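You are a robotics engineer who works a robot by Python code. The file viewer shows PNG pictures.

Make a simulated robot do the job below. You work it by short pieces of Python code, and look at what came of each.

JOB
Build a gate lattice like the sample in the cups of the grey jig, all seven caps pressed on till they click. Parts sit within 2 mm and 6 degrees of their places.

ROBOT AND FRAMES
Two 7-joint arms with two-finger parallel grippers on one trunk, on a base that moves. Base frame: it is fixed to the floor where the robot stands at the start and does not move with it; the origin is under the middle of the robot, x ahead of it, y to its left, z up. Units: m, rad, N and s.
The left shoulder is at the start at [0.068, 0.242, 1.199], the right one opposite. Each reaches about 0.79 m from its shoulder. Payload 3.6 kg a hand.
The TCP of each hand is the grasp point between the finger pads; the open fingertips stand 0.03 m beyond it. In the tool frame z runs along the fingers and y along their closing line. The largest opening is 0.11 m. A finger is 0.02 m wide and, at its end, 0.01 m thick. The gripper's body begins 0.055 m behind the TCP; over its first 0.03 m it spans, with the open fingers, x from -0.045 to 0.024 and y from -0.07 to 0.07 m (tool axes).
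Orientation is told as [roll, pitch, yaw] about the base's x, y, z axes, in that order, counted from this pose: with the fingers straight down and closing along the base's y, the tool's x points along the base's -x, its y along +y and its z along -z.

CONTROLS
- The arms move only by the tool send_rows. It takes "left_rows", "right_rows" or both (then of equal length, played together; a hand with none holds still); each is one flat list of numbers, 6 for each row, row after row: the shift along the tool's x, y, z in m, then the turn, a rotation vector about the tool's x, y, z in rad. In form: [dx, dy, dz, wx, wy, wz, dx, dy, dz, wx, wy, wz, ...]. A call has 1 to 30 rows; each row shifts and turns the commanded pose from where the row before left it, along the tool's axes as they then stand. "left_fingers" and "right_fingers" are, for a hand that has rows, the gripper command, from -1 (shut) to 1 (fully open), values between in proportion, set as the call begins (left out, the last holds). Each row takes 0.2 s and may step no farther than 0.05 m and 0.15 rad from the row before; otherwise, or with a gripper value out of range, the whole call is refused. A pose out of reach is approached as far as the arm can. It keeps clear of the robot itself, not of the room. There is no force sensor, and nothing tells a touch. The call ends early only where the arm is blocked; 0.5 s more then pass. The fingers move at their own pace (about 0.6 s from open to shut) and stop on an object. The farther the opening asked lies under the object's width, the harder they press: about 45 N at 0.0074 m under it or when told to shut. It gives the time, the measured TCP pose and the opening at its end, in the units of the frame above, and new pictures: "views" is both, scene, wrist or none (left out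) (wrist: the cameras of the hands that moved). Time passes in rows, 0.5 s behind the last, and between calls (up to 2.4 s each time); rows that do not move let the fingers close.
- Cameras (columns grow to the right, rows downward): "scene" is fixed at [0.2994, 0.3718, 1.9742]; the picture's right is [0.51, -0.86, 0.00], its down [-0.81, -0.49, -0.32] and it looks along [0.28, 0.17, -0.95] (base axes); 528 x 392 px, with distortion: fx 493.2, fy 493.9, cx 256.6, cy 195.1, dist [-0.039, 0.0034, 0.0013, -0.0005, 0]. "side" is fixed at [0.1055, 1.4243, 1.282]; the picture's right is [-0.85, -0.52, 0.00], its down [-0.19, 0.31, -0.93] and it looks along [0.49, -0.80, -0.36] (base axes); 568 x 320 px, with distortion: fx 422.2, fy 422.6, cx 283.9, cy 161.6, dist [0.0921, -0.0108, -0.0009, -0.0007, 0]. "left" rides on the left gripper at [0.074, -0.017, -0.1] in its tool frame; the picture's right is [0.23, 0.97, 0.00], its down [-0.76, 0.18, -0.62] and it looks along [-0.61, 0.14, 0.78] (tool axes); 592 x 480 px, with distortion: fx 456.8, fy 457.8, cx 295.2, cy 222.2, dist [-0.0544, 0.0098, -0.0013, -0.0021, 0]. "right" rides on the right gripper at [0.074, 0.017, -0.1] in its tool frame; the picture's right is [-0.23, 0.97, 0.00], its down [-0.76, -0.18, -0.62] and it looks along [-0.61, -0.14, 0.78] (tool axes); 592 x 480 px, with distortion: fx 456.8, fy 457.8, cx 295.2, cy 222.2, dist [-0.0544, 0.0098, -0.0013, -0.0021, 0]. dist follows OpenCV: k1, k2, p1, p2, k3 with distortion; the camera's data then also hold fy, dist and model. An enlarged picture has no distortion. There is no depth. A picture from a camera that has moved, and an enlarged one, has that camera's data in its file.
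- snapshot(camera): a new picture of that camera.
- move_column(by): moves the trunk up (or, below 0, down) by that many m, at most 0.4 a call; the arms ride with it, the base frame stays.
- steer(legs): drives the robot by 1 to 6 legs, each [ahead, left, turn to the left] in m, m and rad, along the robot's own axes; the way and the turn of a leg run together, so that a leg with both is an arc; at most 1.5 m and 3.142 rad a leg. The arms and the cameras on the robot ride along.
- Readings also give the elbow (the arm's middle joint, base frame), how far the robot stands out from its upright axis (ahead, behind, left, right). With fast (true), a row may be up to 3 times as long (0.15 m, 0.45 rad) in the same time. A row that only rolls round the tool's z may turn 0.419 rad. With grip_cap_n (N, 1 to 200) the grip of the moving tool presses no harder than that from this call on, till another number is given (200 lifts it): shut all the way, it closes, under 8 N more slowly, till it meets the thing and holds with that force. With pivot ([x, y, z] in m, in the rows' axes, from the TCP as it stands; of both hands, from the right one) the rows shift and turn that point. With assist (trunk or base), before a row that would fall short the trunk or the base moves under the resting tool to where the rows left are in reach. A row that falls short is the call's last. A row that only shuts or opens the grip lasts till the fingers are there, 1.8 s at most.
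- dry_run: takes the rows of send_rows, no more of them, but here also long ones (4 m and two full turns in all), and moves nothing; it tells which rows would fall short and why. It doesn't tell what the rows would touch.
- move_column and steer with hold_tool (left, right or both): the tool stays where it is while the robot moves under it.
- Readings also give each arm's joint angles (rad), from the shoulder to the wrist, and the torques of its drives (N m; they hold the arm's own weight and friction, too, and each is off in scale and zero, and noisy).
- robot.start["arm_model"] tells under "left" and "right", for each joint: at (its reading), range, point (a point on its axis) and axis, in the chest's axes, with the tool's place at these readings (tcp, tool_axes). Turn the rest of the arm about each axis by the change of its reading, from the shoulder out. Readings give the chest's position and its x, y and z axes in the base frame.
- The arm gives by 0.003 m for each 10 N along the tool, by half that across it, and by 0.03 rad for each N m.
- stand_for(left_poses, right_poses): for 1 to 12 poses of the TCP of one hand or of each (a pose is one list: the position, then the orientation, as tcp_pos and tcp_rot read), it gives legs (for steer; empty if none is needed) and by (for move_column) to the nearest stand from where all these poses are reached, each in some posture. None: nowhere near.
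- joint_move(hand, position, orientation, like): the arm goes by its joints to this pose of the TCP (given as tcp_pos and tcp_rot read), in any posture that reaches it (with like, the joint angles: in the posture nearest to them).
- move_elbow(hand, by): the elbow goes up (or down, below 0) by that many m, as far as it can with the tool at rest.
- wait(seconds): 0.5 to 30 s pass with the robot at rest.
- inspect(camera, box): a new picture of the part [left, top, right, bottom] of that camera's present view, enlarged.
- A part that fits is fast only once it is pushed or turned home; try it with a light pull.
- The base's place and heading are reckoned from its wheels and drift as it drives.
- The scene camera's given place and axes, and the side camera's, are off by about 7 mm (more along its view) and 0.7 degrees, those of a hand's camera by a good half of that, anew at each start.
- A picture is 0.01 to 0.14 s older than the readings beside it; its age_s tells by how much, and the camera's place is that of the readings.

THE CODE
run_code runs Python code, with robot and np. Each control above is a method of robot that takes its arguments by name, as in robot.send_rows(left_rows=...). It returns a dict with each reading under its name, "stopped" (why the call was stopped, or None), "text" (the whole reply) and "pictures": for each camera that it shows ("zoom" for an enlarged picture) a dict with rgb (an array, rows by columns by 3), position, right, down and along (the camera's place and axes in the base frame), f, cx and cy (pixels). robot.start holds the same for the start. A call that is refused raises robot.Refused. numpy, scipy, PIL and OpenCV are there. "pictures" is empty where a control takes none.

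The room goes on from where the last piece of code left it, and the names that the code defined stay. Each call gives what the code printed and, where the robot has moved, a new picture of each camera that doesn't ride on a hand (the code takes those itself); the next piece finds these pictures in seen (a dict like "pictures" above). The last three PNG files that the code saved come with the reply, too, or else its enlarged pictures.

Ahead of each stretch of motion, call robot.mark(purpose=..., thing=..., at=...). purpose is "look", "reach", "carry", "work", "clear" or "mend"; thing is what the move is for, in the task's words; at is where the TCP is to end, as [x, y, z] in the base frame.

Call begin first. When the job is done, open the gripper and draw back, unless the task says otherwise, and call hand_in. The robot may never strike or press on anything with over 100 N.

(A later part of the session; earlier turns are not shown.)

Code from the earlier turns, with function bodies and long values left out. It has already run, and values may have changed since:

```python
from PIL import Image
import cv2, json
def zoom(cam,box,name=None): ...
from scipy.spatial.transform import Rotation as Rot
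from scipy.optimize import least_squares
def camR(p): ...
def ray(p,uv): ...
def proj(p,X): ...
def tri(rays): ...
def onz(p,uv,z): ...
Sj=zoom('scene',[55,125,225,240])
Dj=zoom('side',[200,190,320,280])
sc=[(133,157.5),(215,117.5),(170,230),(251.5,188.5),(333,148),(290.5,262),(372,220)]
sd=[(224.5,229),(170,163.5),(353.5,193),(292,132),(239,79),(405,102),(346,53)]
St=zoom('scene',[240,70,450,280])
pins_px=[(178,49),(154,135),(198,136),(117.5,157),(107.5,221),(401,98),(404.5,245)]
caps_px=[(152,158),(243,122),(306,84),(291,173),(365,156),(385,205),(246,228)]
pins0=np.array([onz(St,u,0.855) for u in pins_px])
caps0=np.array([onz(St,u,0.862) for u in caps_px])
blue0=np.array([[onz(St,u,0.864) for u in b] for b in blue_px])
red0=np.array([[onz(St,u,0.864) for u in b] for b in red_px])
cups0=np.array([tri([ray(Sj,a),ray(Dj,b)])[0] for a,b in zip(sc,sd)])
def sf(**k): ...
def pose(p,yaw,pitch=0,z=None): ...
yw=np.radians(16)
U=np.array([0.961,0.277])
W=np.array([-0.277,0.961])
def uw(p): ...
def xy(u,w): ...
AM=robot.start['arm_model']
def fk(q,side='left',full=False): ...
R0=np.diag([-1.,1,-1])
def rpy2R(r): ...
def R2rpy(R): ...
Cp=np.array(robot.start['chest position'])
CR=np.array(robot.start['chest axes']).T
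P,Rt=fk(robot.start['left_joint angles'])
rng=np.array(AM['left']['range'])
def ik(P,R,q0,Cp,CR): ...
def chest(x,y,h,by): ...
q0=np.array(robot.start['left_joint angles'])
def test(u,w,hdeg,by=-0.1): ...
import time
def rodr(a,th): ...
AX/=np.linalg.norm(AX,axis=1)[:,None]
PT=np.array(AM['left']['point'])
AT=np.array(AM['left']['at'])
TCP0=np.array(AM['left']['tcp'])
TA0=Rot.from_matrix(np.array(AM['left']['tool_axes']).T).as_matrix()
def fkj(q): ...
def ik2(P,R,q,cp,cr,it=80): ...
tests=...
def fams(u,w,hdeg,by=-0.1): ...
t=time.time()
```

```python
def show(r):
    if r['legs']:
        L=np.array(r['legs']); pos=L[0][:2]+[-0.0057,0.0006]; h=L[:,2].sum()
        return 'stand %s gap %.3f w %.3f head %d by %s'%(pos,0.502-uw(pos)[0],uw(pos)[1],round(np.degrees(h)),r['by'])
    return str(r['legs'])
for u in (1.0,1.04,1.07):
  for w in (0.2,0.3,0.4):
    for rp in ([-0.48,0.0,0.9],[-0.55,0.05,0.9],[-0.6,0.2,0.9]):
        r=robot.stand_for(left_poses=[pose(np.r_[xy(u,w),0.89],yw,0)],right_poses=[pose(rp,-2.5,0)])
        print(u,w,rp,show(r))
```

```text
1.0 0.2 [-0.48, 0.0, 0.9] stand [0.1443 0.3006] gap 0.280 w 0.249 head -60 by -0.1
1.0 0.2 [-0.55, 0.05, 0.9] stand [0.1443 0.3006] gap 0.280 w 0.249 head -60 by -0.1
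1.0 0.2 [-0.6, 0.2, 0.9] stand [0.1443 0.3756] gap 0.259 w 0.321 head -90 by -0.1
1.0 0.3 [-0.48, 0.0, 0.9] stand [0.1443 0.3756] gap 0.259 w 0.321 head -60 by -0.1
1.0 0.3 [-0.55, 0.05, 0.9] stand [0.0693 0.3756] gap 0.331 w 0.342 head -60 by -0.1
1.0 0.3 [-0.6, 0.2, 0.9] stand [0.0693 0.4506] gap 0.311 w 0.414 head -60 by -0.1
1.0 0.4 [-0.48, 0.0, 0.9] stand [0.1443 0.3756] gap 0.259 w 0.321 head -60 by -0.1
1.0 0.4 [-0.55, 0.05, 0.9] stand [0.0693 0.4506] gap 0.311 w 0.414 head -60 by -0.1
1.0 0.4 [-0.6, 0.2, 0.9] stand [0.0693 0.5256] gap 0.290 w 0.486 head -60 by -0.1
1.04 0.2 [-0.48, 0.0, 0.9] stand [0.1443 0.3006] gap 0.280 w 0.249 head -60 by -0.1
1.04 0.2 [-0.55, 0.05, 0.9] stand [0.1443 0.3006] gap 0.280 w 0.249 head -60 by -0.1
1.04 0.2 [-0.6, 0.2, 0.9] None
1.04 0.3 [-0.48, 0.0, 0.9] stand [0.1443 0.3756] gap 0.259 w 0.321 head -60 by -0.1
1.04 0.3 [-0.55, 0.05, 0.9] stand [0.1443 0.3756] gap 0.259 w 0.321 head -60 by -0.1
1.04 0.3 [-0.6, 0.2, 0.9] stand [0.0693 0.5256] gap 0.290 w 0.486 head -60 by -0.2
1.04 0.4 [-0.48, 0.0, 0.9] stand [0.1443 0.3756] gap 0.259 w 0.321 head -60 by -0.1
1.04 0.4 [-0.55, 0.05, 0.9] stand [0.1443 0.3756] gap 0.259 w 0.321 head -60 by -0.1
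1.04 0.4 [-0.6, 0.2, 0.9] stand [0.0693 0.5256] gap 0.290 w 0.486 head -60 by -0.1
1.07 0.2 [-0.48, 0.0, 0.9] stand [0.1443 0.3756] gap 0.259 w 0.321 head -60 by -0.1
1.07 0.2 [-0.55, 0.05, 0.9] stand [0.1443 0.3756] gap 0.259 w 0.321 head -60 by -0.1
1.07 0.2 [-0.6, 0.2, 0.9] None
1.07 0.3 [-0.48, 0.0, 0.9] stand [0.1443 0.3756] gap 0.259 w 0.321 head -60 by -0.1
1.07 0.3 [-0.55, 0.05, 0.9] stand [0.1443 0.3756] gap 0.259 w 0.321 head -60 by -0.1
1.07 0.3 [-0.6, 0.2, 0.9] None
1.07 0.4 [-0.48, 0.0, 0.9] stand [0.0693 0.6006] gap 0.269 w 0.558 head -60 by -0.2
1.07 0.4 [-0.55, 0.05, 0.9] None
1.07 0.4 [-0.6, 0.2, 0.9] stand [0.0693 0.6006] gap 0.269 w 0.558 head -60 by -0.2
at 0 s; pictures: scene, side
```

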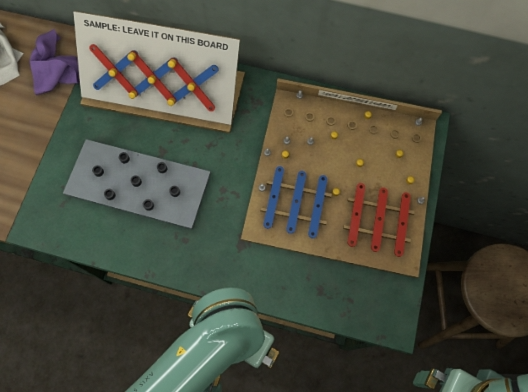

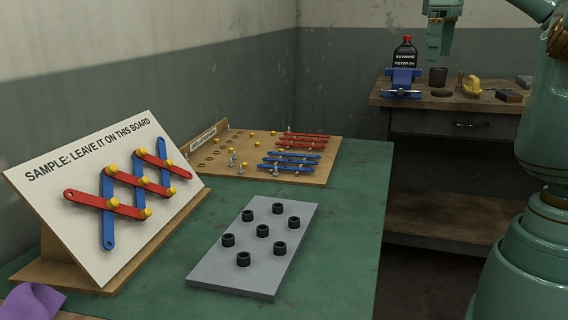

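```python
x,y=xy(0.24,0.24);cp,cr=chest(x,y,np.radians(-50),-0.1);print(x,y)
tests=[('pin4',pins0[4],18,0),('pin0',pins0[0],18,-.3),('pin0',pins0[0],18,0),('cap2',caps0[2],0,0),('pin5',pins0[5],18,-.3),('pin6',pins0[6],0,0),('red3',red0[2,1],18,0),('red1',red0[0,1],18,0),('blue3',blue0[2,1],18,0),('blue1',blue0[0,1],18,0),('cupG',cups0[6],-30,0),('cupA',cups0[0],-30,0),('cupA',cups0[0],60,0),('cupA',cups0[0],45,-.3),('cupG',cups0[6],60,0),('cupG',cups0[6],30,-.3)]
for q in ([1.95,0.3,1.68,2.32,-1.21,-1.56,-0.96],[1.91,0.3,1.66,2.32,1.01,1.62,1.23]):
    print()
    for name,p,yaw,pit in tests:
        q,e,m,el=ik2(np.r_[p[:2],0.91],rpy2R([0,pit,np.radians(yaw)]),q,cp,cr)
        print('   ',name,yaw,pit,'err %.3f margin %.2f'%(e,m),'elbow',(cr.T@(el-cp)).round(2),'z %.2f'%el[2],q.round(2))
z1=zoom('side',[215,150,265,180],'z1.png');z2=zoom('side',[200,120,250,155],'z2.png');z3=zoom('scene',[275,70,335,125],'z3.png')
print(z1['f'],z1['cx'],z1['cy'],z2['f'],z3['f'])
```

```text
0.16415999999999997 0.29712

    pin4 18 0 err 0.000 margin 0.81 elbow [0.27 0.39 0.12] z 1.18 [ 2.01  0.41  1.6   2.27 -1.25 -1.52 -1.03]
    pin0 18 -0.3 err 0.000 margin 0.85 elbow [0.23 0.46 0.08] z 1.15 [ 1.97  0.67  1.72  1.32 -1.26 -1.31 -0.46]
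    pin0 18 0 err 0.000 margin 0.82 elbow [0.19 0.5  0.07] z 1.14 [ 1.97  0.86  1.75  0.89 -1.44 -1.67 -0.01]
    cap2 0 0 err 0.000 margin 0.77 elbow [0.27 0.42 0.07] z 1.14 [ 1.88  0.52  1.8   0.93 -1.36 -1.7  -0.02]
    pin5 18 -0.3 err 0.000 margin 0.69 elbow [0.3  0.36 0.06] z 1.12 [ 1.8   0.29  1.78  0.89 -1.42 -1.35  0.42]
    pin6 0 0 err 0.000 margin 0.21 elbow [0.3  0.21 0.15] z 1.21 [ 2.1  -0.19  2.07  1.62 -1.59 -1.37  0.01]
    red3 18 0 err 0.000 margin 0.13 elbow [0.25 0.18 0.2 ] z 1.26 [ 2.33 -0.27  2.29  1.98 -1.74 -1.08  0.15]
    red1 18 0 err 0.000 margin 0.24 elbow [0.25 0.22 0.21] z 1.28 [ 2.36 -0.16  2.13  2.24 -1.64 -1.03 -0.3 ]
    blue3 18 0 err 0.000 margin 0.38 elbow [0.27 0.26 0.19] z 1.25 [ 2.24 -0.02  1.88  2.36 -1.46 -1.18 -0.68]
    blue1 18 0 err 0.000 margin 0.69 elbow [0.27 0.36 0.14] z 1.21 [ 2.09  0.28  1.65  2.37 -1.31 -1.4  -1.02]
    cupG -30 0 err 0.000 margin 0.75 elbow [0.12 0.53 0.06] z 1.15 [ 2.07  1.1   1.36  2.   -1.16 -1.68 -2.25]
    cupA -30 0 err 0.000 margin 0.81 elbow [-0.07  0.54 -0.01] z 1.10 [ 1.76  1.76  1.5   1.1  -0.93 -1.93 -1.88]
    cupA 60 0 err 0.000 margin 0.81 elbow [-0.07  0.54 -0.01] z 1.10 [ 1.63  1.76  1.67  1.1  -0.98 -1.9  -0.33]
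    cupA 45 -0.3 err 0.000 margin 0.88 elbow [-0.04  0.55 -0.01] z 1.10 [ 1.66  1.68  1.65  1.39 -0.72 -1.81 -0.87]
    cupG 60 0 err 0.000 margin 0.93 elbow [0.12 0.53 0.06] z 1.14 [ 2.04  1.1   1.38  2.   -1.15 -1.7  -0.67]
    cupG 30 -0.3 err 0.000 margin 0.84 elbow [0.11 0.53 0.06] z 1.15 [ 2.12  1.12  1.32  2.18 -0.81 -1.77 -1.41]

    pin4 18 0 err 0.000 margin 0.81 elbow [0.27 0.39 0.12] z 1.18 [2.01 0.41 1.6  2.27 1.01 1.52 1.23]
    pin0 18 -0.3 err 0.000 margin 0.86 elbow [0.23 0.46 0.08] z 1.15 [1.94 0.66 1.71 1.32 1.16 1.34 1.94]
    pin0 18 0 err 0.000 margin 0.85 elbow [0.19 0.49 0.06] z 1.13 [1.92 0.85 1.72 0.9  0.75 1.71 2.09]
    cap2 0 0 err 0.000 margin 0.80 elbow [0.27 0.42 0.07] z 1.13 [1.85 0.51 1.76 0.93 0.78 1.73 2.07]
    pin5 18 -0.3 err 0.000 margin 0.28 elbow [0.31 0.35 0.03] z 1.09 [1.68 0.28 1.56 0.89 1.15 1.51 2.72]
    pin6 0 0 err 0.000 margin 0.18 elbow [0.3  0.2  0.13] z 1.19 [ 2.03 -0.22  1.98  1.62  0.83  1.46  2.31]
    red3 18 0 err 0.000 margin 0.07 elbow [0.27 0.16 0.18] z 1.24 [ 2.24 -0.33  2.18  1.98  0.87  1.21  2.61]
    red1 18 0 err 0.000 margin 0.21 elbow [0.26 0.21 0.2 ] z 1.27 [ 2.32 -0.19  2.1   2.24  0.97  1.09  2.25]
    blue3 18 0 err 0.000 margin 0.37 elbow [0.27 0.26 0.18] z 1.25 [ 2.22 -0.03  1.87  2.36  1.04  1.2   1.81]
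    blue1 18 0 err 0.000 margin 0.69 elbow [0.27 0.36 0.15] z 1.21 [2.1  0.29 1.65 2.37 1.04 1.38 1.33]
    cupG -30 0 err 0.000 margin 0.81 elbow [0.12 0.53 0.07] z 1.16 [ 2.16  1.09  1.31  2.    0.96  1.62 -0.1 ]
    cupA -30 0 err 0.000 margin 0.81 elbow [-0.07  0.54 -0.01] z 1.10 [1.76 1.76 1.5  1.1  0.96 1.93 0.01]
    cupA 60 0 err 0.000 margin 0.81 elbow [-0.07  0.54 -0.01] z 1.10 [1.67 1.76 1.61 1.1  0.95 1.91 1.59]
    cupA 45 -0.3 err 0.000 margin 0.88 elbow [-0.04  0.55 -0.01] z 1.10 [1.66 1.68 1.65 1.39 1.29 1.81 1.14]
    cupG 60 0 err 0.000 margin 0.91 elbow [0.12 0.53 0.06] z 1.14 [2.06 1.1  1.37 2.   0.96 1.69 1.44]
    cupG 30 -0.3 err 0.000 margin 0.82 elbow [0.11 0.53 0.07] z 1.15 [2.14 1.12 1.31 2.18 1.24 1.76 0.63]
4496.1 750.2 123.3 3858.2 3496.0
at 0 s; pictures: z1.png, z2.png, z3.png
```

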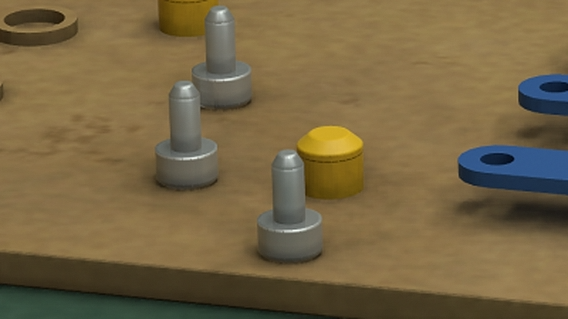

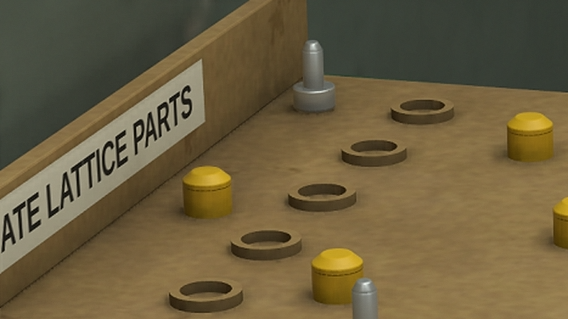

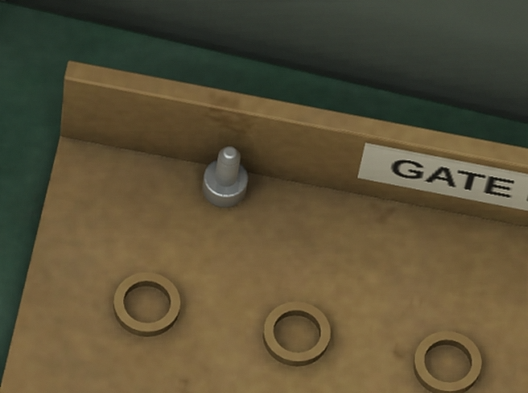

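```python
from scipy.ndimage import map_coordinates, gaussian_filter, gaussian_filter1d
BASE={k:robot.start['pictures'][k] for k in ('scene','side')}
SZ={'scene':(528,392),'side':(568,320),'left':(592,480)}
def zoom_at(cam,X,k=6,base=None):
    b=base or BASE[cam]; u,v=proj(b,X)[0]; Wd,H=SZ[cam]; w,h=Wd/k/2,H/k/2
    u=np.clip(u,w,Wd-w);v=np.clip(v,h,H-h)
    return zoom(cam,[int(round(u-w)),int(round(v-h)),int(round(u+w)),int(round(v+h))])
def circ(X,r,th): return np.c_[X[0]+r*np.cos(th),X[1]+r*np.sin(th),np.full(len(th),X[2])]
def edges(img,uv,n,s,pol=0,sig=1.0):
    ts=np.arange(-s,s+.01,0.25); P=uv[:,None,:]+ts[None,:,None]*n[:,None,:]
    V=np.stack([map_coordinates(img[...,c],[P[...,1],P[...,0]],order=1,mode='nearest') for c in range(img.shape[2])],-1)
    G=gaussian_filter1d(V,sig*4,axis=1,order=1,mode='nearest')*4
    g=np.linalg.norm(G,axis=2) if pol==0 else pol*G.sum(2)
    i=np.clip(g.argmax(1),1,len(ts)-2);a=np.arange(len(uv))
    d=(g[a,i-1]-g[a,i+1])/(2*(g[a,i-1]-2*g[a,i]+g[a,i+1])-1e-9)
    t=ts[i]+np.clip(d,-1,1)*.25
    E=uv+t[:,None]*n
    ok=(E[:,0]>2)&(E[:,0]<img.shape[1]-3)&(E[:,1]>2)&(E[:,1]<img.shape[0]-3)&(abs(t)<s-0.4)
    return E,g[a,i]*ok
def onzN(p,UV,z):
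    d=np.c_[(UV[:,0]-p['cx'])/p['f'],(UV[:,1]-p['cy'])/p['f'],np.ones(len(UV))]@camR(p).T
    return p['position']+d*((z-p['position'][2])/d[:,2])[:,None]
def fitc(p,X,r,pol=0,sm=(0.002,0.001,0.0005),th=None,fixr=False,img=None,sig=1.0):
    if img is None: img=np.sqrt(p['rgb'].astype(float)/255)*255
    X=np.array(X,float); th=np.linspace(0,2*np.pi,90,endpoint=False) if th is None else th
    for s in sm:
        uv=proj(p,circ(X,r,th));t=proj(p,circ(X,r,th+1e-3))-uv;n=np.c_[t[:,1],-t[:,0]];n/=np.linalg.norm(n,axis=1)[:,None]
        c=proj(p,X)[0];n*=np.sign(((uv-c)*n).sum(1))[:,None]
        sc_=p['f']/np.dot(X-p['position'],p['along'])
        E,g=edges(img,uv,n,max(2.,s*sc_),pol,sig);ok=g>0.25*np.median(g)
        Q=onzN(p,E[ok],X[2])[:,:2]
        f=lambda a:(np.linalg.norm(Q-a[:2],axis=1)-(r if fixr else a[2]))*1e3
        so=least_squares(f,np.r_[X[:2],r],loss='cauchy',f_scale=0.1,x_scale=1e-3)
        X[:2]=so.x[:2]; r=r if fixr else so.x[2]
    return X,r,float(np.median(abs(so.fun))),E[ok]
def draw(p,pts,col=(0,255,0),im=None):
    im=p['rgb'].copy() if im is None else im
    for u,v in pts:
        if 0<=u<im.shape[1]-1 and 0<=v<im.shape[0]-1: im[int(round(v)),int(round(u))]=col
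    return im
def crop(im,c,h=60,k=2):
    M=np.array([[k,0,h*k-c[0]*k],[0,k,h*k-c[1]*k]],float);return cv2.warpAffine(im,M,(2*h*k,2*h*k),flags=cv2.INTER_NEAREST)
def sheet(tiles,name,n=7):
    tiles=list(tiles)
    while len(tiles)%n: tiles.append(tiles[0]*0)
    Image.fromarray(np.vstack([np.hstack(tiles[i:i+n]) for i in range(0,len(tiles),n)])).save(name)
FIX={'scene':{},'side':{}};tiles=[];ZC={}
for cam,P0,px in (('scene',Sj,sc),('side',Dj,sd)):
    for i in range(7):
        X=onz(P0,px[i],0.872);p=zoom_at(cam,X);ZC[cam,i]=p
        Xi,ri,e,E=fitc(p,X,0.0085,pol=1,sm=(0.001,0.0006,0.0005))
        print(cam,i,Xi,'r %.2f e %.3f'%(ri*1e3,e))
        FIX[cam]['cup%d'%i]=Xi
        tiles.append(crop(draw(p,E),proj(p,Xi)[0],50,2))
sheet(tiles,'z1.png')
```

```text
scene 0 [0.4814 0.9303 0.872 ] r 8.12 e 0.026
scene 1 [0.542  0.8959 0.872 ] r 8.13 e 0.027
scene 2 [0.4472 0.8699 0.872 ] r 8.13 e 0.026
scene 3 [0.5077 0.8354 0.872 ] r 8.14 e 0.034
scene 4 [0.5682 0.8011 0.872 ] r 8.14 e 0.030
scene 5 [0.4734 0.7749 0.872 ] r 8.14 e 0.029
scene 6 [0.534  0.7406 0.872 ] r 8.14 e 0.034
side 0 [0.4874 0.9306 0.872 ] r 8.22 e 0.045
side 1 [0.5482 0.896  0.872 ] r 8.21 e 0.061
side 2 [0.4516 0.8702 0.872 ] r 8.21 e 0.057
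side 3 [0.5123 0.8357 0.872 ] r 8.20 e 0.066
side 4 [0.5727 0.8015 0.872 ] r 8.15 e 0.064
side 5 [0.4765 0.7758 0.872 ] r 8.16 e 0.060
side 6 [0.537  0.7416 0.872 ] r 8.16 e 0.058
at 0 s; pictures: z1.png
```

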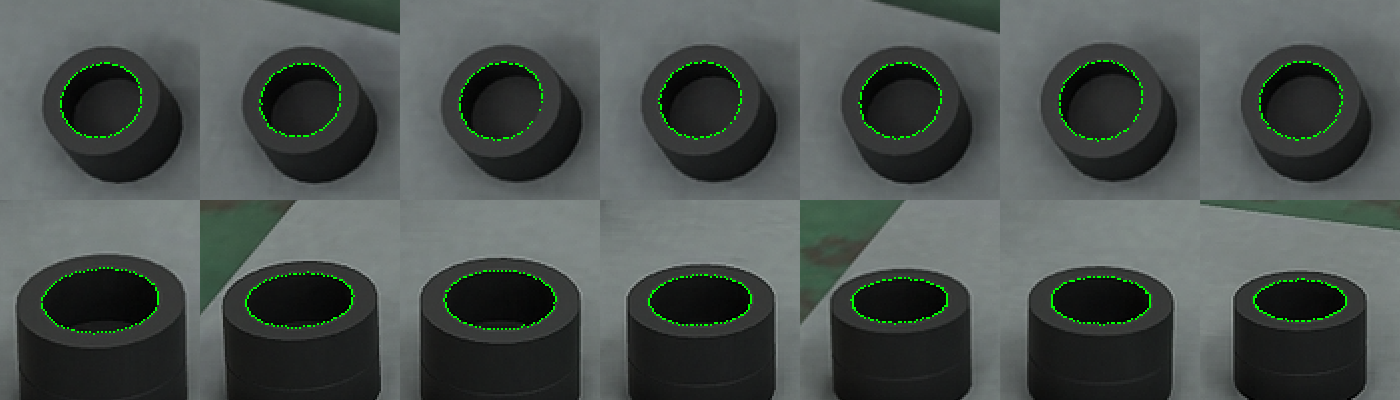

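```python
bars0=np.concatenate([blue0,red0]);tiles=[]
rings_px=[(157.5,80),(197,88),(237,96),(276.5,104),(316,112),(356.5,120),(397,128)]
def samecam(cam,X):  # shift a scene-based guess into the side camera's (slightly off) frame
    return X
for b in range(6):
    for h in range(3):
        p=zoom_at('scene',bars0[b,h]);ZC['scene',b,h]=p
        X,r,e,E=fitc(p,bars0[b,h],0.0043,sm=(0.0015,0.001,0.0006));FIX['scene']['bar%d_%d'%(b,h)]=X
        tiles.append(crop(draw(p,E),proj(p,X)[0],37,2));print(b,h,X,'r %.2f e %.3f'%(r*1e3,e))
for i,u in enumerate(rings_px):
    X=onz(St,u,0.851);p=zoom_at('scene',X)
    X,r,e,E=fitc(p,X,0.0085,pol=1,sm=(0.001,0.0006,0.0006));FIX['scene']['ring%d'%i]=X
    tiles.append(crop(draw(p,E),proj(p,X)[0],37,2));print('ring',i,X,'r %.2f e %.3f'%(r*1e3,e))
sheet(tiles,'z1.png',9)
tiles=[]
for b in range(6):
    for h in range(3):
        X=FIX['scene']['bar%d_%d'%(b,h)];p=zoom_at('side',X);ZC['side',b,h]=p
        tiles.append(crop(draw(p,proj(p,circ(X,0.0043,np.linspace(0,6.28,20)))),proj(p,X)[0],37,2))
sheet(tiles,'z2.png',9)
```

```text
0 0 [0.7103 0.553  0.864 ] r 4.23 e 0.029
0 1 [0.6443 0.531  0.864 ] r 4.24 e 0.024
0 2 [0.5781 0.509  0.864 ] r 4.23 e 0.031
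1 0 [0.7276 0.501  0.864 ] r 4.24 e 0.024
1 1 [0.6615 0.479  0.864 ] r 4.24 e 0.026
1 2 [0.5954 0.4569 0.864 ] r 4.24 e 0.029
2 0 [0.7442 0.4518 0.864 ] r 4.23 e 0.028
2 1 [0.678  0.4296 0.864 ] r 4.24 e 0.021
2 2 [0.6119 0.4076 0.864 ] r 4.24 e 0.024
3 0 [0.7733 0.3641 0.864 ] r 4.27 e 0.032
3 1 [0.7073 0.3419 0.864 ] r 4.26 e 0.019
3 2 [0.6412 0.3199 0.864 ] r 4.26 e 0.022
4 0 [0.7907 0.3121 0.864 ] r 4.26 e 0.023
4 1 [0.7245 0.29   0.864 ] r 4.26 e 0.018
4 2 [0.6584 0.2679 0.864 ] r 4.26 e 0.017
5 0 [0.8082 0.26   0.864 ] r 4.25 e 0.025
5 1 [0.7419 0.238  0.864 ] r 4.27 e 0.024
5 2 [0.6758 0.216  0.864 ] r 4.27 e 0.028
ring 0 [0.8644 0.6151 0.851 ] r 8.48 e 0.024
ring 1 [0.8819 0.5629 0.851 ] r 8.50 e 0.026
ring 2 [0.8992 0.5109 0.851 ] r 8.50 e 0.023
ring 3 [0.9167 0.4587 0.851 ] r 8.51 e 0.027
ring 4 [0.9341 0.4066 0.851 ] r 8.50 e 0.035
ring 5 [0.9514 0.3544 0.851 ] r 8.51 e 0.029
ring 6 [0.9688 0.3025 0.851 ] r 8.50 e 0.032
at 0 s; pictures: z1.png, z2.png
```

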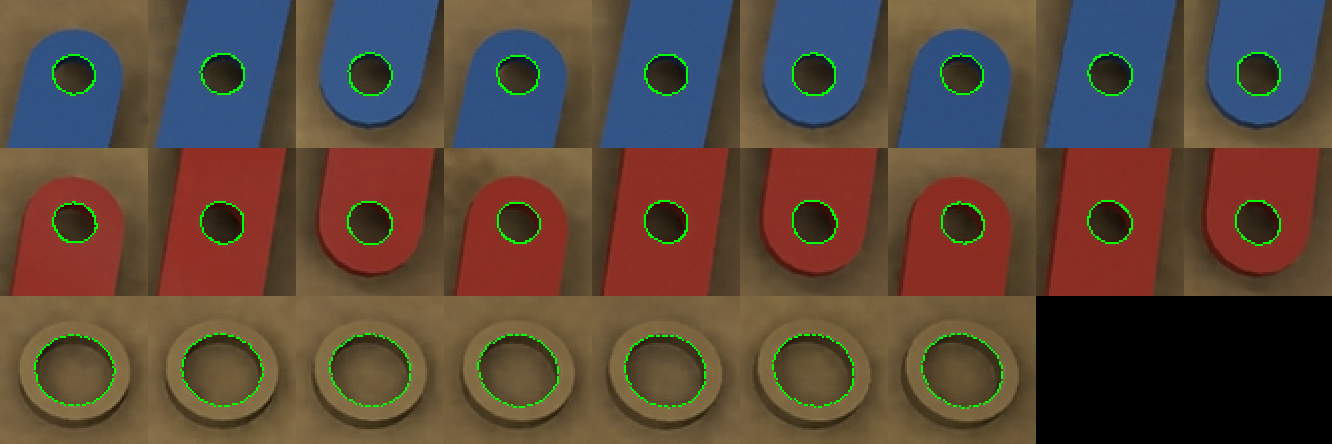

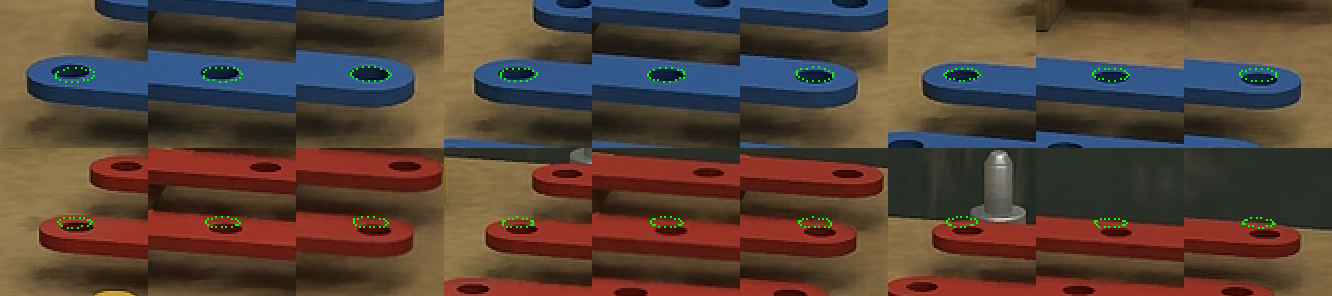

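```python
from scipy.spatial import ConvexHull
tiles=[]
for b in range(6):
    for h in range(3):
        p=ZC['side',b,h];X=FIX['scene']['bar%d_%d'%(b,h)].copy();c=proj(p,X)[0]
        g=gaussian_filter(p['rgb'][...,2 if b<3 else 0].astype(float),(1.5,5));u,v=int(c[0]),int(c[1])
        sub=g[v-4:v+10,u-6:u+7];j,i=np.unravel_index(sub.argmin(),sub.shape)
        X=onz(p,(u-6+i,v-4+j),0.864)
        X,r,e,E=fitc(p,X,0.0043,pol=1,sm=(0.0008,0.0006,0.0006),fixr=True,sig=.7);FIX['side']['bar%d_%d'%(b,h)]=X
        tiles.append(crop(draw(p,E),proj(p,X)[0],37,2))
sheet(tiles,'z1.png',9)
TH=np.linspace(0,2*np.pi,120,endpoint=False)
def solid(prof,X,A=np.eye(3)):
    L=np.concatenate([np.c_[r*np.cos(TH),r*np.sin(TH),np.full(len(TH),z)] for r,z in prof])*1e-3
    return L@A.T+X
def outline(p,prof,X,A=np.eye(3),N=80):
    uv=proj(p,solid(prof,X,A));H=uv[ConvexHull(uv).vertices];H=np.vstack([H,H[:1]])
    d=np.diff(H,axis=0);l=np.linalg.norm(d,axis=1);s=np.r_[0,np.cumsum(l)];t=(np.arange(N)+.5)/N*s[-1];i=np.searchsorted(s,t)-1
    pts=H[i]+d[i]*((t-s[i])/l[i])[:,None];n=np.c_[d[i,1],-d[i,0]]/l[i,None]
    return pts,n,H[:-1]
def inside(H,pts,m=1.5):
    return np.array([cv2.pointPolygonTest(H.astype(np.float32),(float(a),float(b)),True)>-m for a,b in pts])
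HEAD=[(7.6,0),(8,0.4),(8,7.6),(7.6,8)];SHANK=[(4,8),(4,23),(2.3,26)];CAP=[(8.5,0),(8.5,11),(4.6,14)]
PIN=[HEAD,SHANK]
def feat(p,kind):
    a=np.sqrt(p['rgb'].astype(float)/255)*255
    if kind=='cap': return (a[...,0]*0.6+a[...,1]*0.4-a[...,2])[...,None]
    if kind=='pinw': return (a[...,2]-a[...,0])[...,None]
    return a
def fits(ps,parts,X,kind=None,free='xy',sm=(0.002,0.001,0.0006),A=np.eye(3),mask=None,pol=0,sig=1.0):
    if isinstance(ps,dict): ps=[ps]
    X=np.array(X,float);A=A.copy();imgs=[feat(p,kind) for p in ps]
    for s in sm:
        D=[]
        for ip,(p,img) in enumerate(zip(ps,imgs)):
            sc_=p['f']/np.dot(X-p['position'],p['along']);O=[outline(p,pr,X,A) for pr in parts]
            for k,(pts,n,H) in enumerate(O):
                ok=np.ones(len(pts),bool)
                for j in range(len(O)):
                    if j!=k: ok&=~inside(O[j][2],pts,0.0006*sc_)
                if mask is not None: ok&=mask(ip,p,pts,n,k)
                if ok.sum()==0: continue
                E,g=edges(img,pts[ok],n[ok],max(2,s*sc_),pol,sig);o2=g>0.3*np.median(g)
                D.append((p,parts[k],E[o2],n[ok][o2],sc_))
        def un(a):
            Xn=X.copy();An=A;i=0
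            for c in free:
                if c in 'xyz': Xn['xyz'.index(c)]+=a[i]*1e-3
                if c=='a': An=rodr([1,0,0],a[i]*.05)@An
                if c=='b': An=rodr([0,1,0],a[i]*.05)@An
                i+=1
            return Xn,An
        def f(a):
            Xn,An=un(a)
            return np.concatenate([((E*n).sum(1)-(n@proj(p,solid(pr,Xn,An)).T).max(1))/sc_*1e3 for p,pr,E,n,sc_ in D])
        so=least_squares(f,np.zeros(len(free)),loss='cauchy',f_scale=0.12,diff_step=None);X,A=un(so.x)
    return dict(X=X,A=A,e=float(np.median(abs(so.fun))),bias=float(np.median(so.fun)),E=[np.concatenate([d[2] for d in D if d[0] is p]) for p in ps])
def ovl(p,parts,o,ip=0,h=50,k=2):
    im=draw(p,o['E'][ip])
    for pr in parts: im=draw(p,outline(p,pr,o['X'],o['A'],30)[0],(255,0,255),im)
    return crop(im,proj(p,o['X']+o['A'][:,2]*0.008)[0],h,k)
tiles=[]
for i in range(7):
    X=onz(St,pins_px[i],0.854);X[2]=0.847;p=zoom_at('scene',X);ZC['scene','pin',i]=p
    o=fits(p,PIN,X,'pinw',pol=-1,sm=(0.003,0.002,0.001,0.0006));FIX['scene']['pin%d'%i]=o['X'];tiles.append(ovl(p,PIN,o));print('pin',i,o['X'],o['e'],o['bias'])
for i in range(7):
    X=onz(St,caps_px[i],0.854);X[2]=0.847;p=zoom_at('scene',X);ZC['scene','cap',i]=p
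    o=fits(p,[CAP],X,'cap',pol=-1,sm=(0.003,0.002,0.001,0.0006));FIX['scene']['cap%d'%i]=o['X'];tiles.append(ovl(p,[CAP],o));print('cap',i,o['X'],o['e'],o['bias'])
sheet(tiles,'z2.png')
```

```text
pin 0 [0.9213 0.6147 0.847 ] 0.06026352812190241 -0.016749748044462897
pin 1 [0.7915 0.5788 0.847 ] 0.09411850524004507 -0.04794842241819773
pin 2 [0.8206 0.5272 0.847 ] 0.06716609240136283 -0.04452239316111259
pin 3 [0.7388 0.6044 0.847 ] 0.056395904626085666 -0.032553993493093285
pin 4 [0.6526 0.5685 0.847 ] 0.046644024863585834 -0.024786576017374787
pin 5 [1.0098 0.317  0.847 ] 0.07786221065672996 -0.014941188716573739
pin 6 [0.8213 0.2238 0.847 ] 0.0894307510377586 -0.03882896943862421
cap 0 [0.757  0.5632 0.847 ] 0.06031286683448929 -0.030164189122276787
cap 1 [0.8658 0.4841 0.847 ] 0.059558784758543704 -0.05027160042430097
cap 2 [0.961  0.4371 0.847 ] 0.11014751522595453 -0.07793648377888723
cap 3 [0.8322 0.3948 0.847 ] 0.056118053715723495 -0.0349103275050166
cap 4 [0.905  0.3215 0.847 ] 0.05679887720825494 -0.03346353793468071
cap 5 [0.8554 0.2683 0.847 ] 0.03844372140545152 -0.028730668089873825
cap 6 [0.7348 0.4098 0.847 ] 0.048497807128332224 -0.03076286791663858
at 0 s; pictures: z1.png, z2.png
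```

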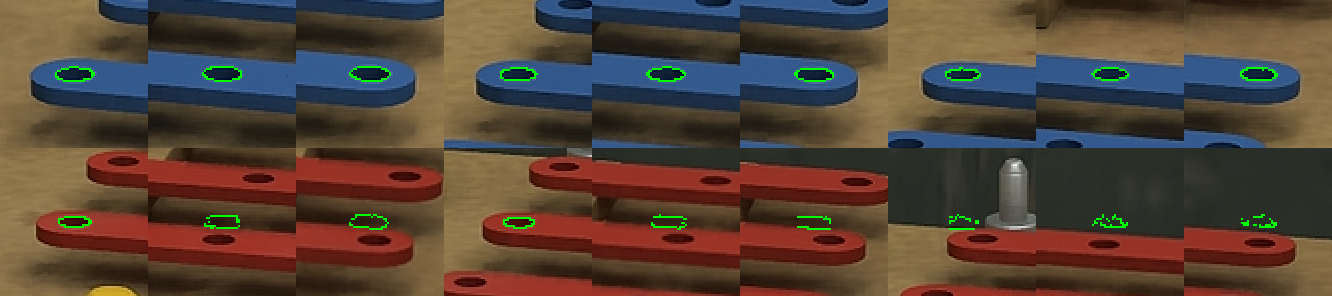

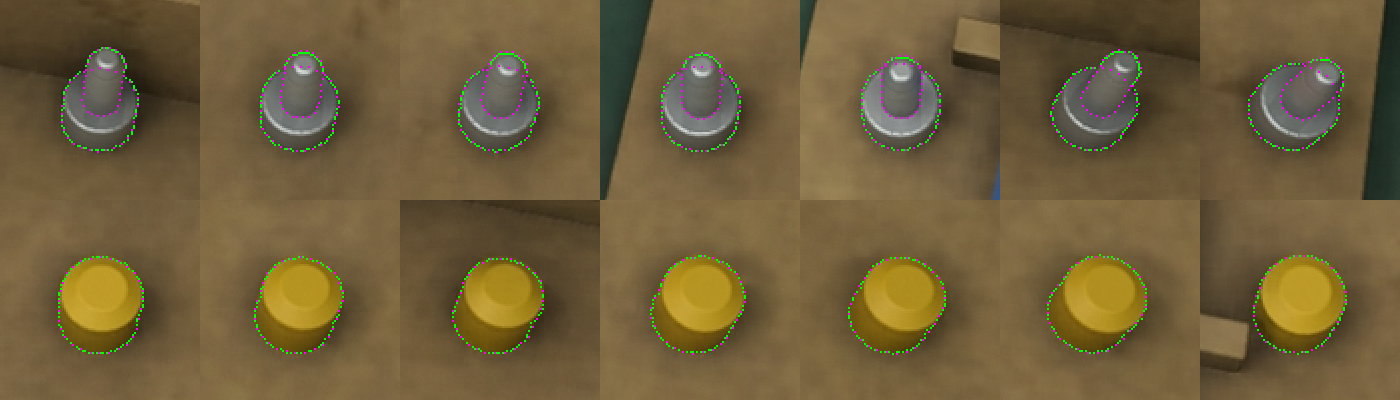

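```python
tiles=[]
for b in range(3,6):
    for h in range(3):
        p=ZC['side',b,h];X=FIX['side']['bar%d_%d'%(b,h)].copy();c=proj(p,X)[0]
        if (b,h) not in ((3,0),(4,0)): c=c+np.array({(3,1):(-2,9),(3,2):(2,9),(4,1):(4,8),(4,2):(6,9),(5,0):(10,8),(5,1):(-3,11),(5,2):(1,10)}[b,h])
        X=onz(p,c,0.864)
        X,r,e,E=fitc(p,X,0.0043,pol=1,sm=(0.0008,0.0006,0.0006),fixr=True,sig=.7);FIX['side']['bar%d_%d'%(b,h)]=X
        tiles.append(crop(draw(p,E),proj(p,X)[0],37,2))
sheet(tiles,'z1.png',9)
print(robot.dry_run(right_rows=[0.01,-0.04,0,0,0,0]*7)['text'])
```

```text
every row is in reach
at 0 s; pictures: scene, side, z1.png
```

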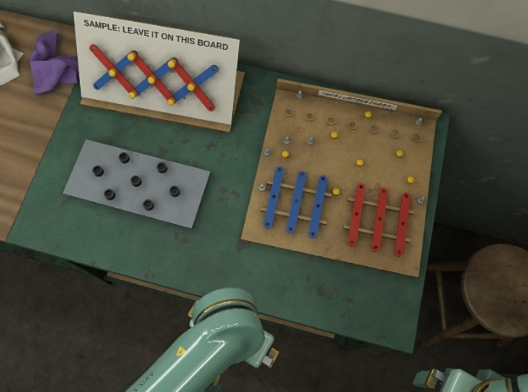

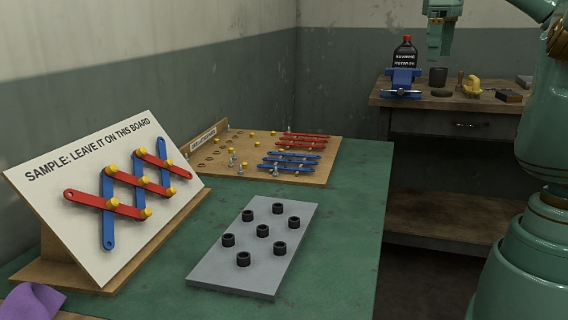

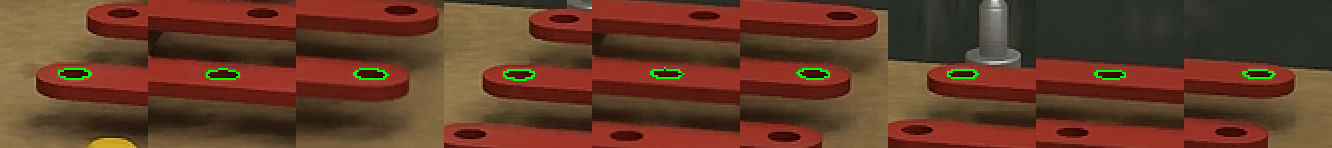

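```python
robot.mark(purpose='clear',thing='right hand, out of the left arm\'s way',at=[0.34,-0.2,1.2])
prof=np.array([.4,.9,1,1,1,1,.9,.4]);prof/=prof.sum()
r=robot.send_rows(right_rows=[float(v) for s in prof for v in (0.06*s,-0.28*s,0,0,0,0)])
print(r['stopped'],r['right_tcp_pos'],r['right_elbow'],r['robot x, y, heading'])
x0,y0,h0=r['robot x, y, heading'];th=np.radians(-50)-h0
d=Rot.from_euler('z',-h0).as_matrix()[:2,:2]@np.array([0.162-x0,0.297-y0])
V=np.array([[np.sin(th),-(1-np.cos(th))],[1-np.cos(th),np.sin(th)]])/th;v=np.linalg.solve(V,d);print(v)
robot.mark(purpose='reach',thing='pins on the parts tray',at=[0.69,0.32,1.195])
r=robot.steer(legs=[[float(v[0]),float(v[1]),float(th)]]);print(r['text'])
```

```text
None [0.344, -0.2009, 1.1998] [0.2399, -0.465, 1.3372] [-0.0057, 0.0006, 0.002]
[0.0279 0.3505]
t: 5.2
left_tcp_pos: [0.6923, 0.3334, 1.1947]
left_tcp_rot: [0.0, -0.001, -0.854]
left_opening: 0.1098
left_joint angles: [0.44, 2.367, -0.187, 2.072, 2.834, -1.667, 0.73]
left_joint torques: [3.83, 9.12, 3.94, -5.5, 0.01, 0.05, 0.0]
left_elbow: [0.5344, 0.572, 1.4171]
right_tcp_pos: [0.2419, -0.0969, 1.201]
right_tcp_rot: [0.0, 0.002, -0.854]
right_opening: 0.11
right_joint angles: [2.388, 0.89, -1.658, 2.149, -1.691, 2.112, -2.583]
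right_joint torques: [9.53, -3.22, 6.45, -2.01, 0.02, -0.07, -0.02]
right_elbow: [-0.027, -0.1898, 1.334]
trunk travel left (down, up): [-0.314, 0.449]
robot x, y, heading: [0.1653, 0.2908, -0.856]
stands out: [0.401, 0.281, 0.537, 0.529]
chest position: [0.2003, 0.2577, 1.201]
chest axes: [[0.6506, -0.7473, -0.1353], [0.7542, 0.6567, -0.0006], [0.0893, -0.1016, 0.9908]]
at 5 s; pictures: scene, side
```

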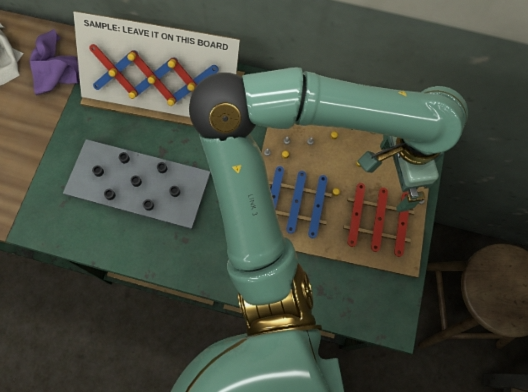

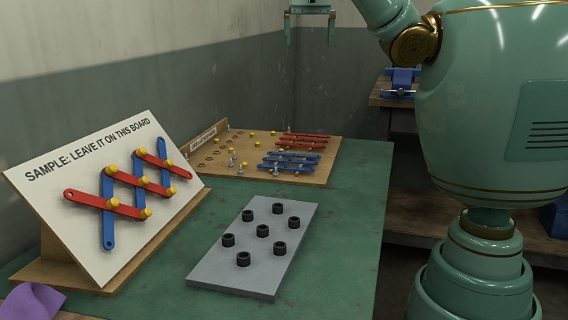

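```python
L=robot.snapshot(camera='left');pl=L['pictures']['left'];print(L['text']);print({a:b for a,b in pl.items() if a!='rgb'})
im=pl['rgb'].copy()
for k,X in FIX['scene'].items():
    u,v=proj(pl,X)[0]
    if 0<u<592 and 0<v<480: cv2.circle(im,(int(u),int(v)),2,(0,255,0),-1)
Image.fromarray(cv2.resize(im,None,fx=2,fy=2,interpolation=cv2.INTER_CUBIC)).save('z1.png')
z=zoom('side',[270,0,350,55],'z2.png')
```

```text
taken
{'position': array([0.6308, 0.3768, 1.2968]), 'right': array([ 0.585 ,  0.811 , -0.0005]), 'down': array([ 0.6336, -0.4567,  0.6245]), 'along': array([ 0.5062, -0.3656, -0.7811]), 'f': 456.8, 'cx': 295.2, 'cy': 222.2, 'fy': 457.8, 'dist': array([-0.0544,  0.0098, -0.0013, -0.0021,  0.    ]), 'model': 'radial', 'age_s': 0.044}
at 5 s; pictures: z1.png, z2.png
```

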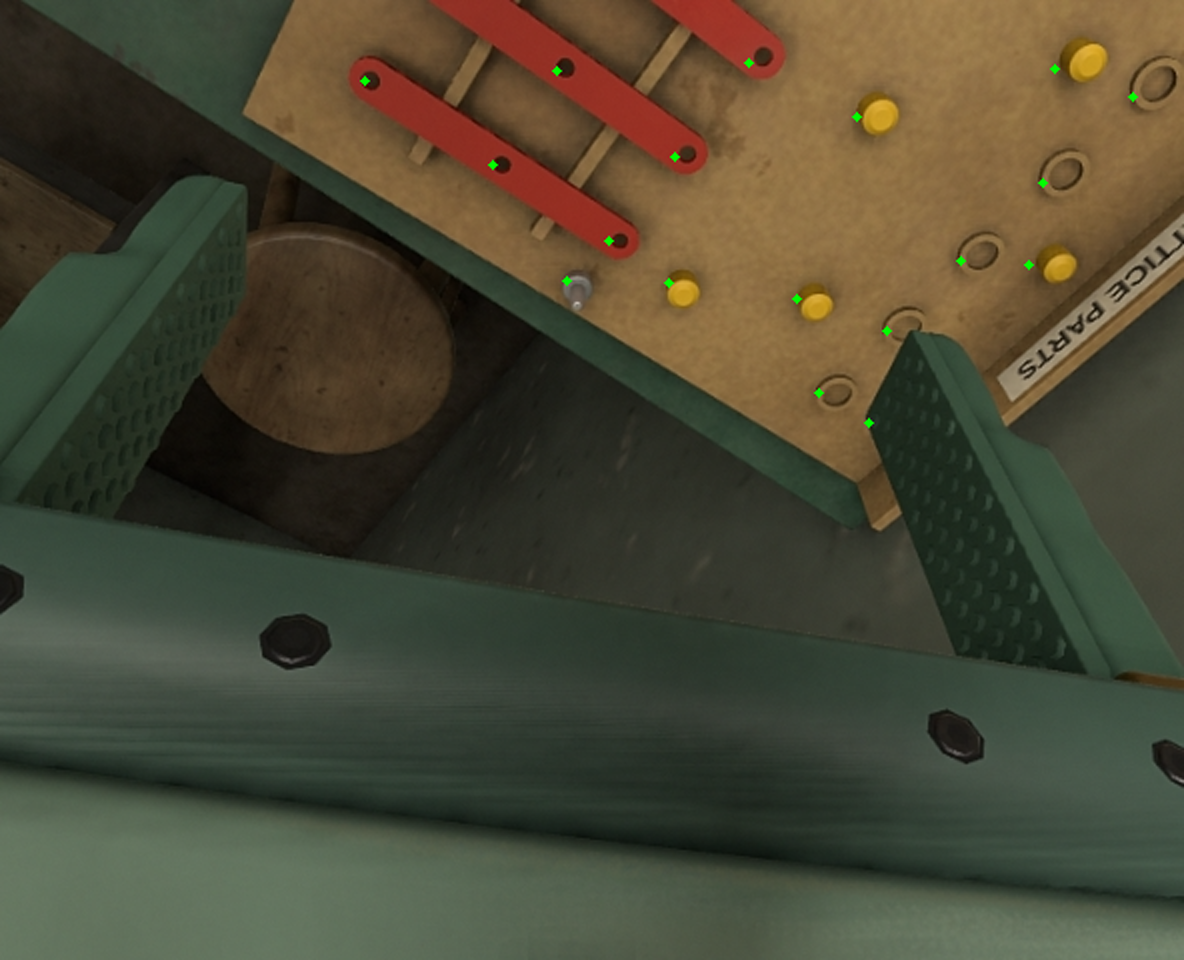

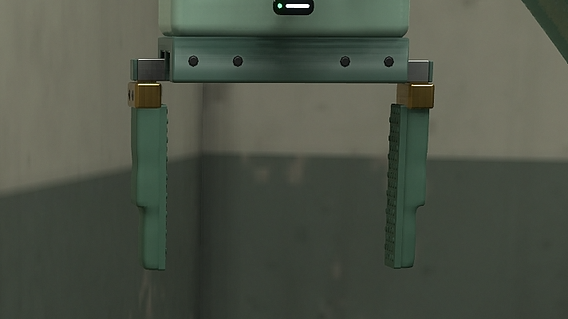

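```python
def orth(R): return Rot.from_matrix(R).as_matrix()
def withpose(p,R,t):
    q=dict(p);q['position']=np.array(t);q['right'],q['down'],q['along']=R[:,0],R[:,1],R[:,2];return q
def off(name): return np.array([0,0,0.007]) if name[:3] in('pin','cap') else np.zeros(3)
def ncoord(p,X): c=(X-p['position'])@camR(p);return c[:2]/c[2]
OBS=[]
for cam in FIX:
    for k,X in FIX[cam].items(): OBS.append((cam,k,ncoord(BASE[cam],X+off(k)),(0.00008 if cam=='scene' else 0.00012)*(1.5 if k[:3] in('pin','cap') else 1)))
NAMES=list(FIX['scene']);CL={'cup':0,'bar':1,'rin':2,'pin':3,'cap':3}
VIEWS={}
CAL=dict(scene=np.zeros(6),side=np.zeros(6),hand=np.zeros(6),z=np.array([.872,.864,.851,.847]),xy=np.array([FIX['scene'][k][:2] for k in NAMES]),views={})
def app(R,t,d): return R@Rot.from_rotvec(d[3:]).as_matrix(),t+R@d[:3]
p0=robot.start['pictures']['left'];Rt0=rpy2R(robot.start['left_tcp_rot'])
RTC=Rt0.T@orth(camR(p0));TTC=Rt0.T@(p0['position']-robot.start['left_tcp_pos']);print(RTC,TTC)
Rt1=rpy2R(r['left_tcp_rot']);print(Rt1.T@orth(camR(pl)),Rt1.T@(pl['position']-r['left_tcp_pos']))
```

```text
[[ 0.2262 -0.7631 -0.6055]
 [ 0.9741  0.1763  0.1418]
 [-0.0014 -0.6218  0.7831]] [ 0.0735 -0.017  -0.1013]
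[[ 0.2271 -0.7612 -0.6074]
 [ 0.9739  0.1777  0.1414]
 [ 0.0003 -0.6237  0.7817]] [ 0.073  -0.0179 -0.1022]
at 5 s; pictures: none, as the robot has not moved
```

```python
RTC=Rot.from_matrix([RTC,Rt1.T@orth(camR(pl))]).mean().as_matrix();TTC=np.array([0.0736,-0.0173,-0.101])
def toolprior(rd,p):
    R1=rpy2R(rd['left_tcp_rot']);t1=np.array(rd['left_tcp_pos']);R2=orth(camR(p))@RTC.T;t2=p['position']-R2@TTC
    return Rot.from_matrix([R1,R2]).mean().as_matrix(),(t1+t2)/2
def mount(C=None): C=C or CAL;return app(RTC,TTC,C['hand'])
def toolpose(v,C=None): C=C or CAL;return app(*VIEWS[v],C['views'].get(v,np.zeros(6)))
def campose(v,C=None):
    C=C or CAL
    if v in('scene','side'): return app(orth(camR(BASE[v])),BASE[v]['position'],C[v])
    R,t=toolpose(v,C);Rm,tm=mount(C);return R@Rm,t+R@tm
IDX={k:i for i,k in enumerate(NAMES)}
def fpos(k,C=None): C=C or CAL;return np.r_[C['xy'][IDX[k]],C['z'][CL[k[:3]]]]
PAIRS=[('bar%d_%d'%(b,h),'bar%d_%d'%(b,h+1),.07) for b in range(6) for h in range(2)]+[('cup%d'%a,'cup%d'%b,.07) for a,b in((0,1),(0,2),(1,3),(2,3),(3,4),(3,5),(4,6),(5,6))]
def bundle(verbose=True):
    global CAL
    vs=list(VIEWS);n=len(NAMES);cls=np.array([CL[k[:3]] for k in NAMES]);offs=np.array([off(k) for k in NAMES])
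    by={v:[o for o in OBS if o[0]==v] for v in ['scene','side']+vs}
    by={v:(np.array([IDX[o[1]] for o in os],int),np.array([o[2] for o in os]).reshape(-1,2),np.array([o[3] for o in os])) for v,os in by.items()}
    pa=np.array([IDX[a] for a,b,d in PAIRS]);pb=np.array([IDX[b] for a,b,d in PAIRS])
    def un(x): return dict(scene=x[:6],side=x[6:12],hand=x[12:18],z=x[18:22],xy=x[22:22+2*n].reshape(n,2),views={v:x[22+2*n+6*i:28+2*n+6*i] for i,v in enumerate(vs)})
    def f(x,det=False):
        C=un(x);X=np.c_[C['xy'],C['z'][cls]]+offs;res=[];D={}
        for v,(i,o,s) in by.items():
            if len(i)==0: continue
            R,t=campose(v,C);c=(X[i]-t)@R;e=(c[:,:2]/c[:,2:]-o)*c[:,2:];D[v]=e;e=(e/s[:,None]).ravel()
            res.append(np.sign(e)*np.sqrt(8*np.log1p(e*e/8)))
        if det: return D
        res+=[C['scene']/np.r_[[.012]*3,[.02]*3],C['side']/np.r_[[.012]*3,[.02]*3],C['hand']/np.r_[[.003]*3,[.006]*3],(np.linalg.norm(X[pa]-X[pb],axis=1)-.07)/5e-5]
        res+=[C['views'][v]/np.r_[[.0005]*3,[.0015]*3] for v in vs]
        res+=[np.atleast_1d(g(C)) for g in EXTRA]
        return np.concatenate(res)
    x0=np.r_[CAL['scene'],CAL['side'],CAL['hand'],CAL['z'],CAL['xy'].ravel(),np.concatenate([CAL['views'].get(v,np.zeros(6)) for v in vs])]
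    so=least_squares(f,x0,x_scale=1e-3,max_nfev=40);CAL=un(so.x)
    if verbose:
        sd_=np.sqrt(np.diag(np.linalg.inv(so.jac.T@so.jac)))
        print('hand mm/mrad',CAL['hand']*1e3,'+-',(sd_[12:18]*1e3).round(2));print('z',CAL['z'],(sd_[18:22]*1e3).round(2))
        for v,e in f(so.x,True).items(): print(v,len(e),'rms mm %.3f max %.2f'%(np.sqrt((e**2).mean())*1e3,abs(e).max()*1e3),(CAL['views'][v]*1e3).round(1) if v in vs else (CAL[v]*1e3).round(1))
EXTRA=[]
VIEWS['v0']=toolprior(r,pl)
man={'bar5_2':(370,80),'bar5_1':(501,164),'bar5_0':(619,240),'bar4_1':(565,68),'bar4_0':(686,153),'bar3_0':(763,56),'ring2':(1155,82),'ring3':(1064,171),'ring4':(981,251),'ring6':(835,391)}
for k,u in man.items():
    o,d=ray(pl,((u[0]-.5)/2,(u[1]-.5)/2));OBS.append(('v0',k,ncoord(pl,o+d),0.0005))
bundle()
def hz(v,X,k=6,half=None):
    R,t=campose(v) if isinstance(v,str) else v
    b=withpose(p0,R,t)
    if half: k=float(np.clip(240/(half*457/np.dot(X-t,R[:,2])),1,6))
    return withpose(zoom_at('left',X,k,b),R,t)
def fz(cam,X,k=6):
    R,t=campose(cam);return withpose(zoom_at(cam,X,k,withpose(BASE[cam],R,t)),R,t)
def measure(p,k,X,sm=(0.0015,0.001,0.0005)):
    sig=max(1,0.00015*p['f']/np.dot(X-p['position'],p['along']))
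    if k[:3] in('cup','bar','rin'):
        r0={'cup':.0082,'bar':.00428,'rin':.0085}[k[:3]]
        Xn,rr,e,E=fitc(p,X,r0,pol=0 if k[:3]=='bar' else 1,sm=sm,sig=sig);im=draw(p,E)
        return Xn,e,(rr-r0)*1e3,im
    parts=PIN if k[:3]=='pin' else [CAP]
    o=fits(p,parts,X,'pinw' if k[:3]=='pin' else 'cap',pol=-1,sm=sm,sig=sig)
    return o['X'],o['e'],o['bias'],draw(p,o['E'][0])
def tile(p,im,X,half=0.016,n=160):
    c=proj(p,X)[0];k=n/2/(half*p['f']/np.dot(X-p['position'],p['along']))
    return cv2.warpAffine(im,np.array([[k,0,n/2-c[0]*k],[0,k,n/2-c[1]*k]]),(n,n),flags=cv2.INTER_LINEAR)
def observe(v,names,sm=(0.0015,0.001,0.0005),png='z1.png'):
    global OBS
    OBS=[o for o in OBS if o[0]!=v];tiles=[]
    for k in names:
        X=fpos(k);p=hz(v,X+off(k),half=0.02);Xn,e,b,im=measure(p,k,X,sm)
        good=e<0.12 and abs(b)<0.25
        print(k,((Xn-X)*1e3).round(2),'e %.3f b %.2f'%(e,b),'' if good else 'BAD');tiles.append(tile(p,im,Xn+off(k)))
        if good: OBS.append((v,k,ncoord(p,Xn+off(k)),0.00007*(1.5 if k[:3] in('pin','cap') else 1)))
    if png and tiles: sheet(tiles,png,8)
observe('v0',list(man)+['cap1','cap2','cap3','cap4','cap5','pin6']);bundle()
```

```text
hand mm/mrad [ 0.5897  0.4609  0.8047 -5.8064 -0.1738  8.4228] +- [2.87 2.84 2.83 4.04 4.79 4.38]
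z [0.8767 0.8706 0.859  0.849 ] [      3.11       3.11       4.22 4791039.04]
scene 46 rms mm 0.017 max 0.07 [ -0.4  -3.4 -10.2   0.9  -4.2 -10. ]
side 25 rms mm 0.051 max 0.16 [ 13.7   8.   -6.2  10.8 -14.2 -10.9]
v0 10 rms mm 0.313 max 0.71 [-0.   0.   0.  -0.4 -0.3  0.4]
bar5_2 [0.55 0.1  0.  ] e 0.017 b 0.06 
bar5_1 [ 0.71 -0.12  0.  ] e 0.020 b 0.07 
bar5_0 [ 1.12 -0.27  0.  ] e 0.019 b 0.08 
bar4_1 [ 0.73 -0.03  0.  ] e 0.017 b 0.07 
bar4_0 [ 1.1  -0.11  0.  ] e 0.016 b 0.08 
bar3_0 [0.98 0.01 0.  ] e 0.016 b 0.08 
ring2 [2.46 0.94 0.  ] e 0.026 b 0.14 
ring3 [2.64 0.64 0.  ] e 0.025 b 0.15 
ring4 [2.84 0.19 0.  ] e 0.026 b 0.15 
ring6 [ 2.78 -0.61  0.  ] e 0.109 b -0.37 BAD
cap1 [1.76 1.52 0.  ] e 0.091 b 0.04 
cap2 [-0.24  0.14  0.  ] e 0.227 b -0.03 BAD
cap3 [1.12 0.24 0.  ] e 0.123 b 0.11 BAD
cap4 [ 3.4  -0.98  0.  ] e 0.120 b 0.12 
cap5 [ 1.52 -1.5   0.  ] e 0.105 b 0.06 
pin6 [ 1.12 -2.31  0.  ] e 0.106 b 0.10 
hand mm/mrad [ 0.7657  0.8098  0.9435  2.5695 -3.6845  5.8539] +- [2.85 2.83 2.83 2.21 3.55 4.02]
z [0.8763 0.8702 0.8609 0.8568] [2.89 2.89 3.07 2.97]
scene 46 rms mm 0.039 max 0.19 [ -2.6   0.7 -10.    2.5  -4.   -9. ]
side 25 rms mm 0.051 max 0.16 [ 14.9   8.9  -8.   10.6 -13.3 -10.5]
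v0 13 rms mm 0.053 max 0.16 [-0.   0.   0.   0.   0.2  0.4]
at 5 s; pictures: z1.png
```

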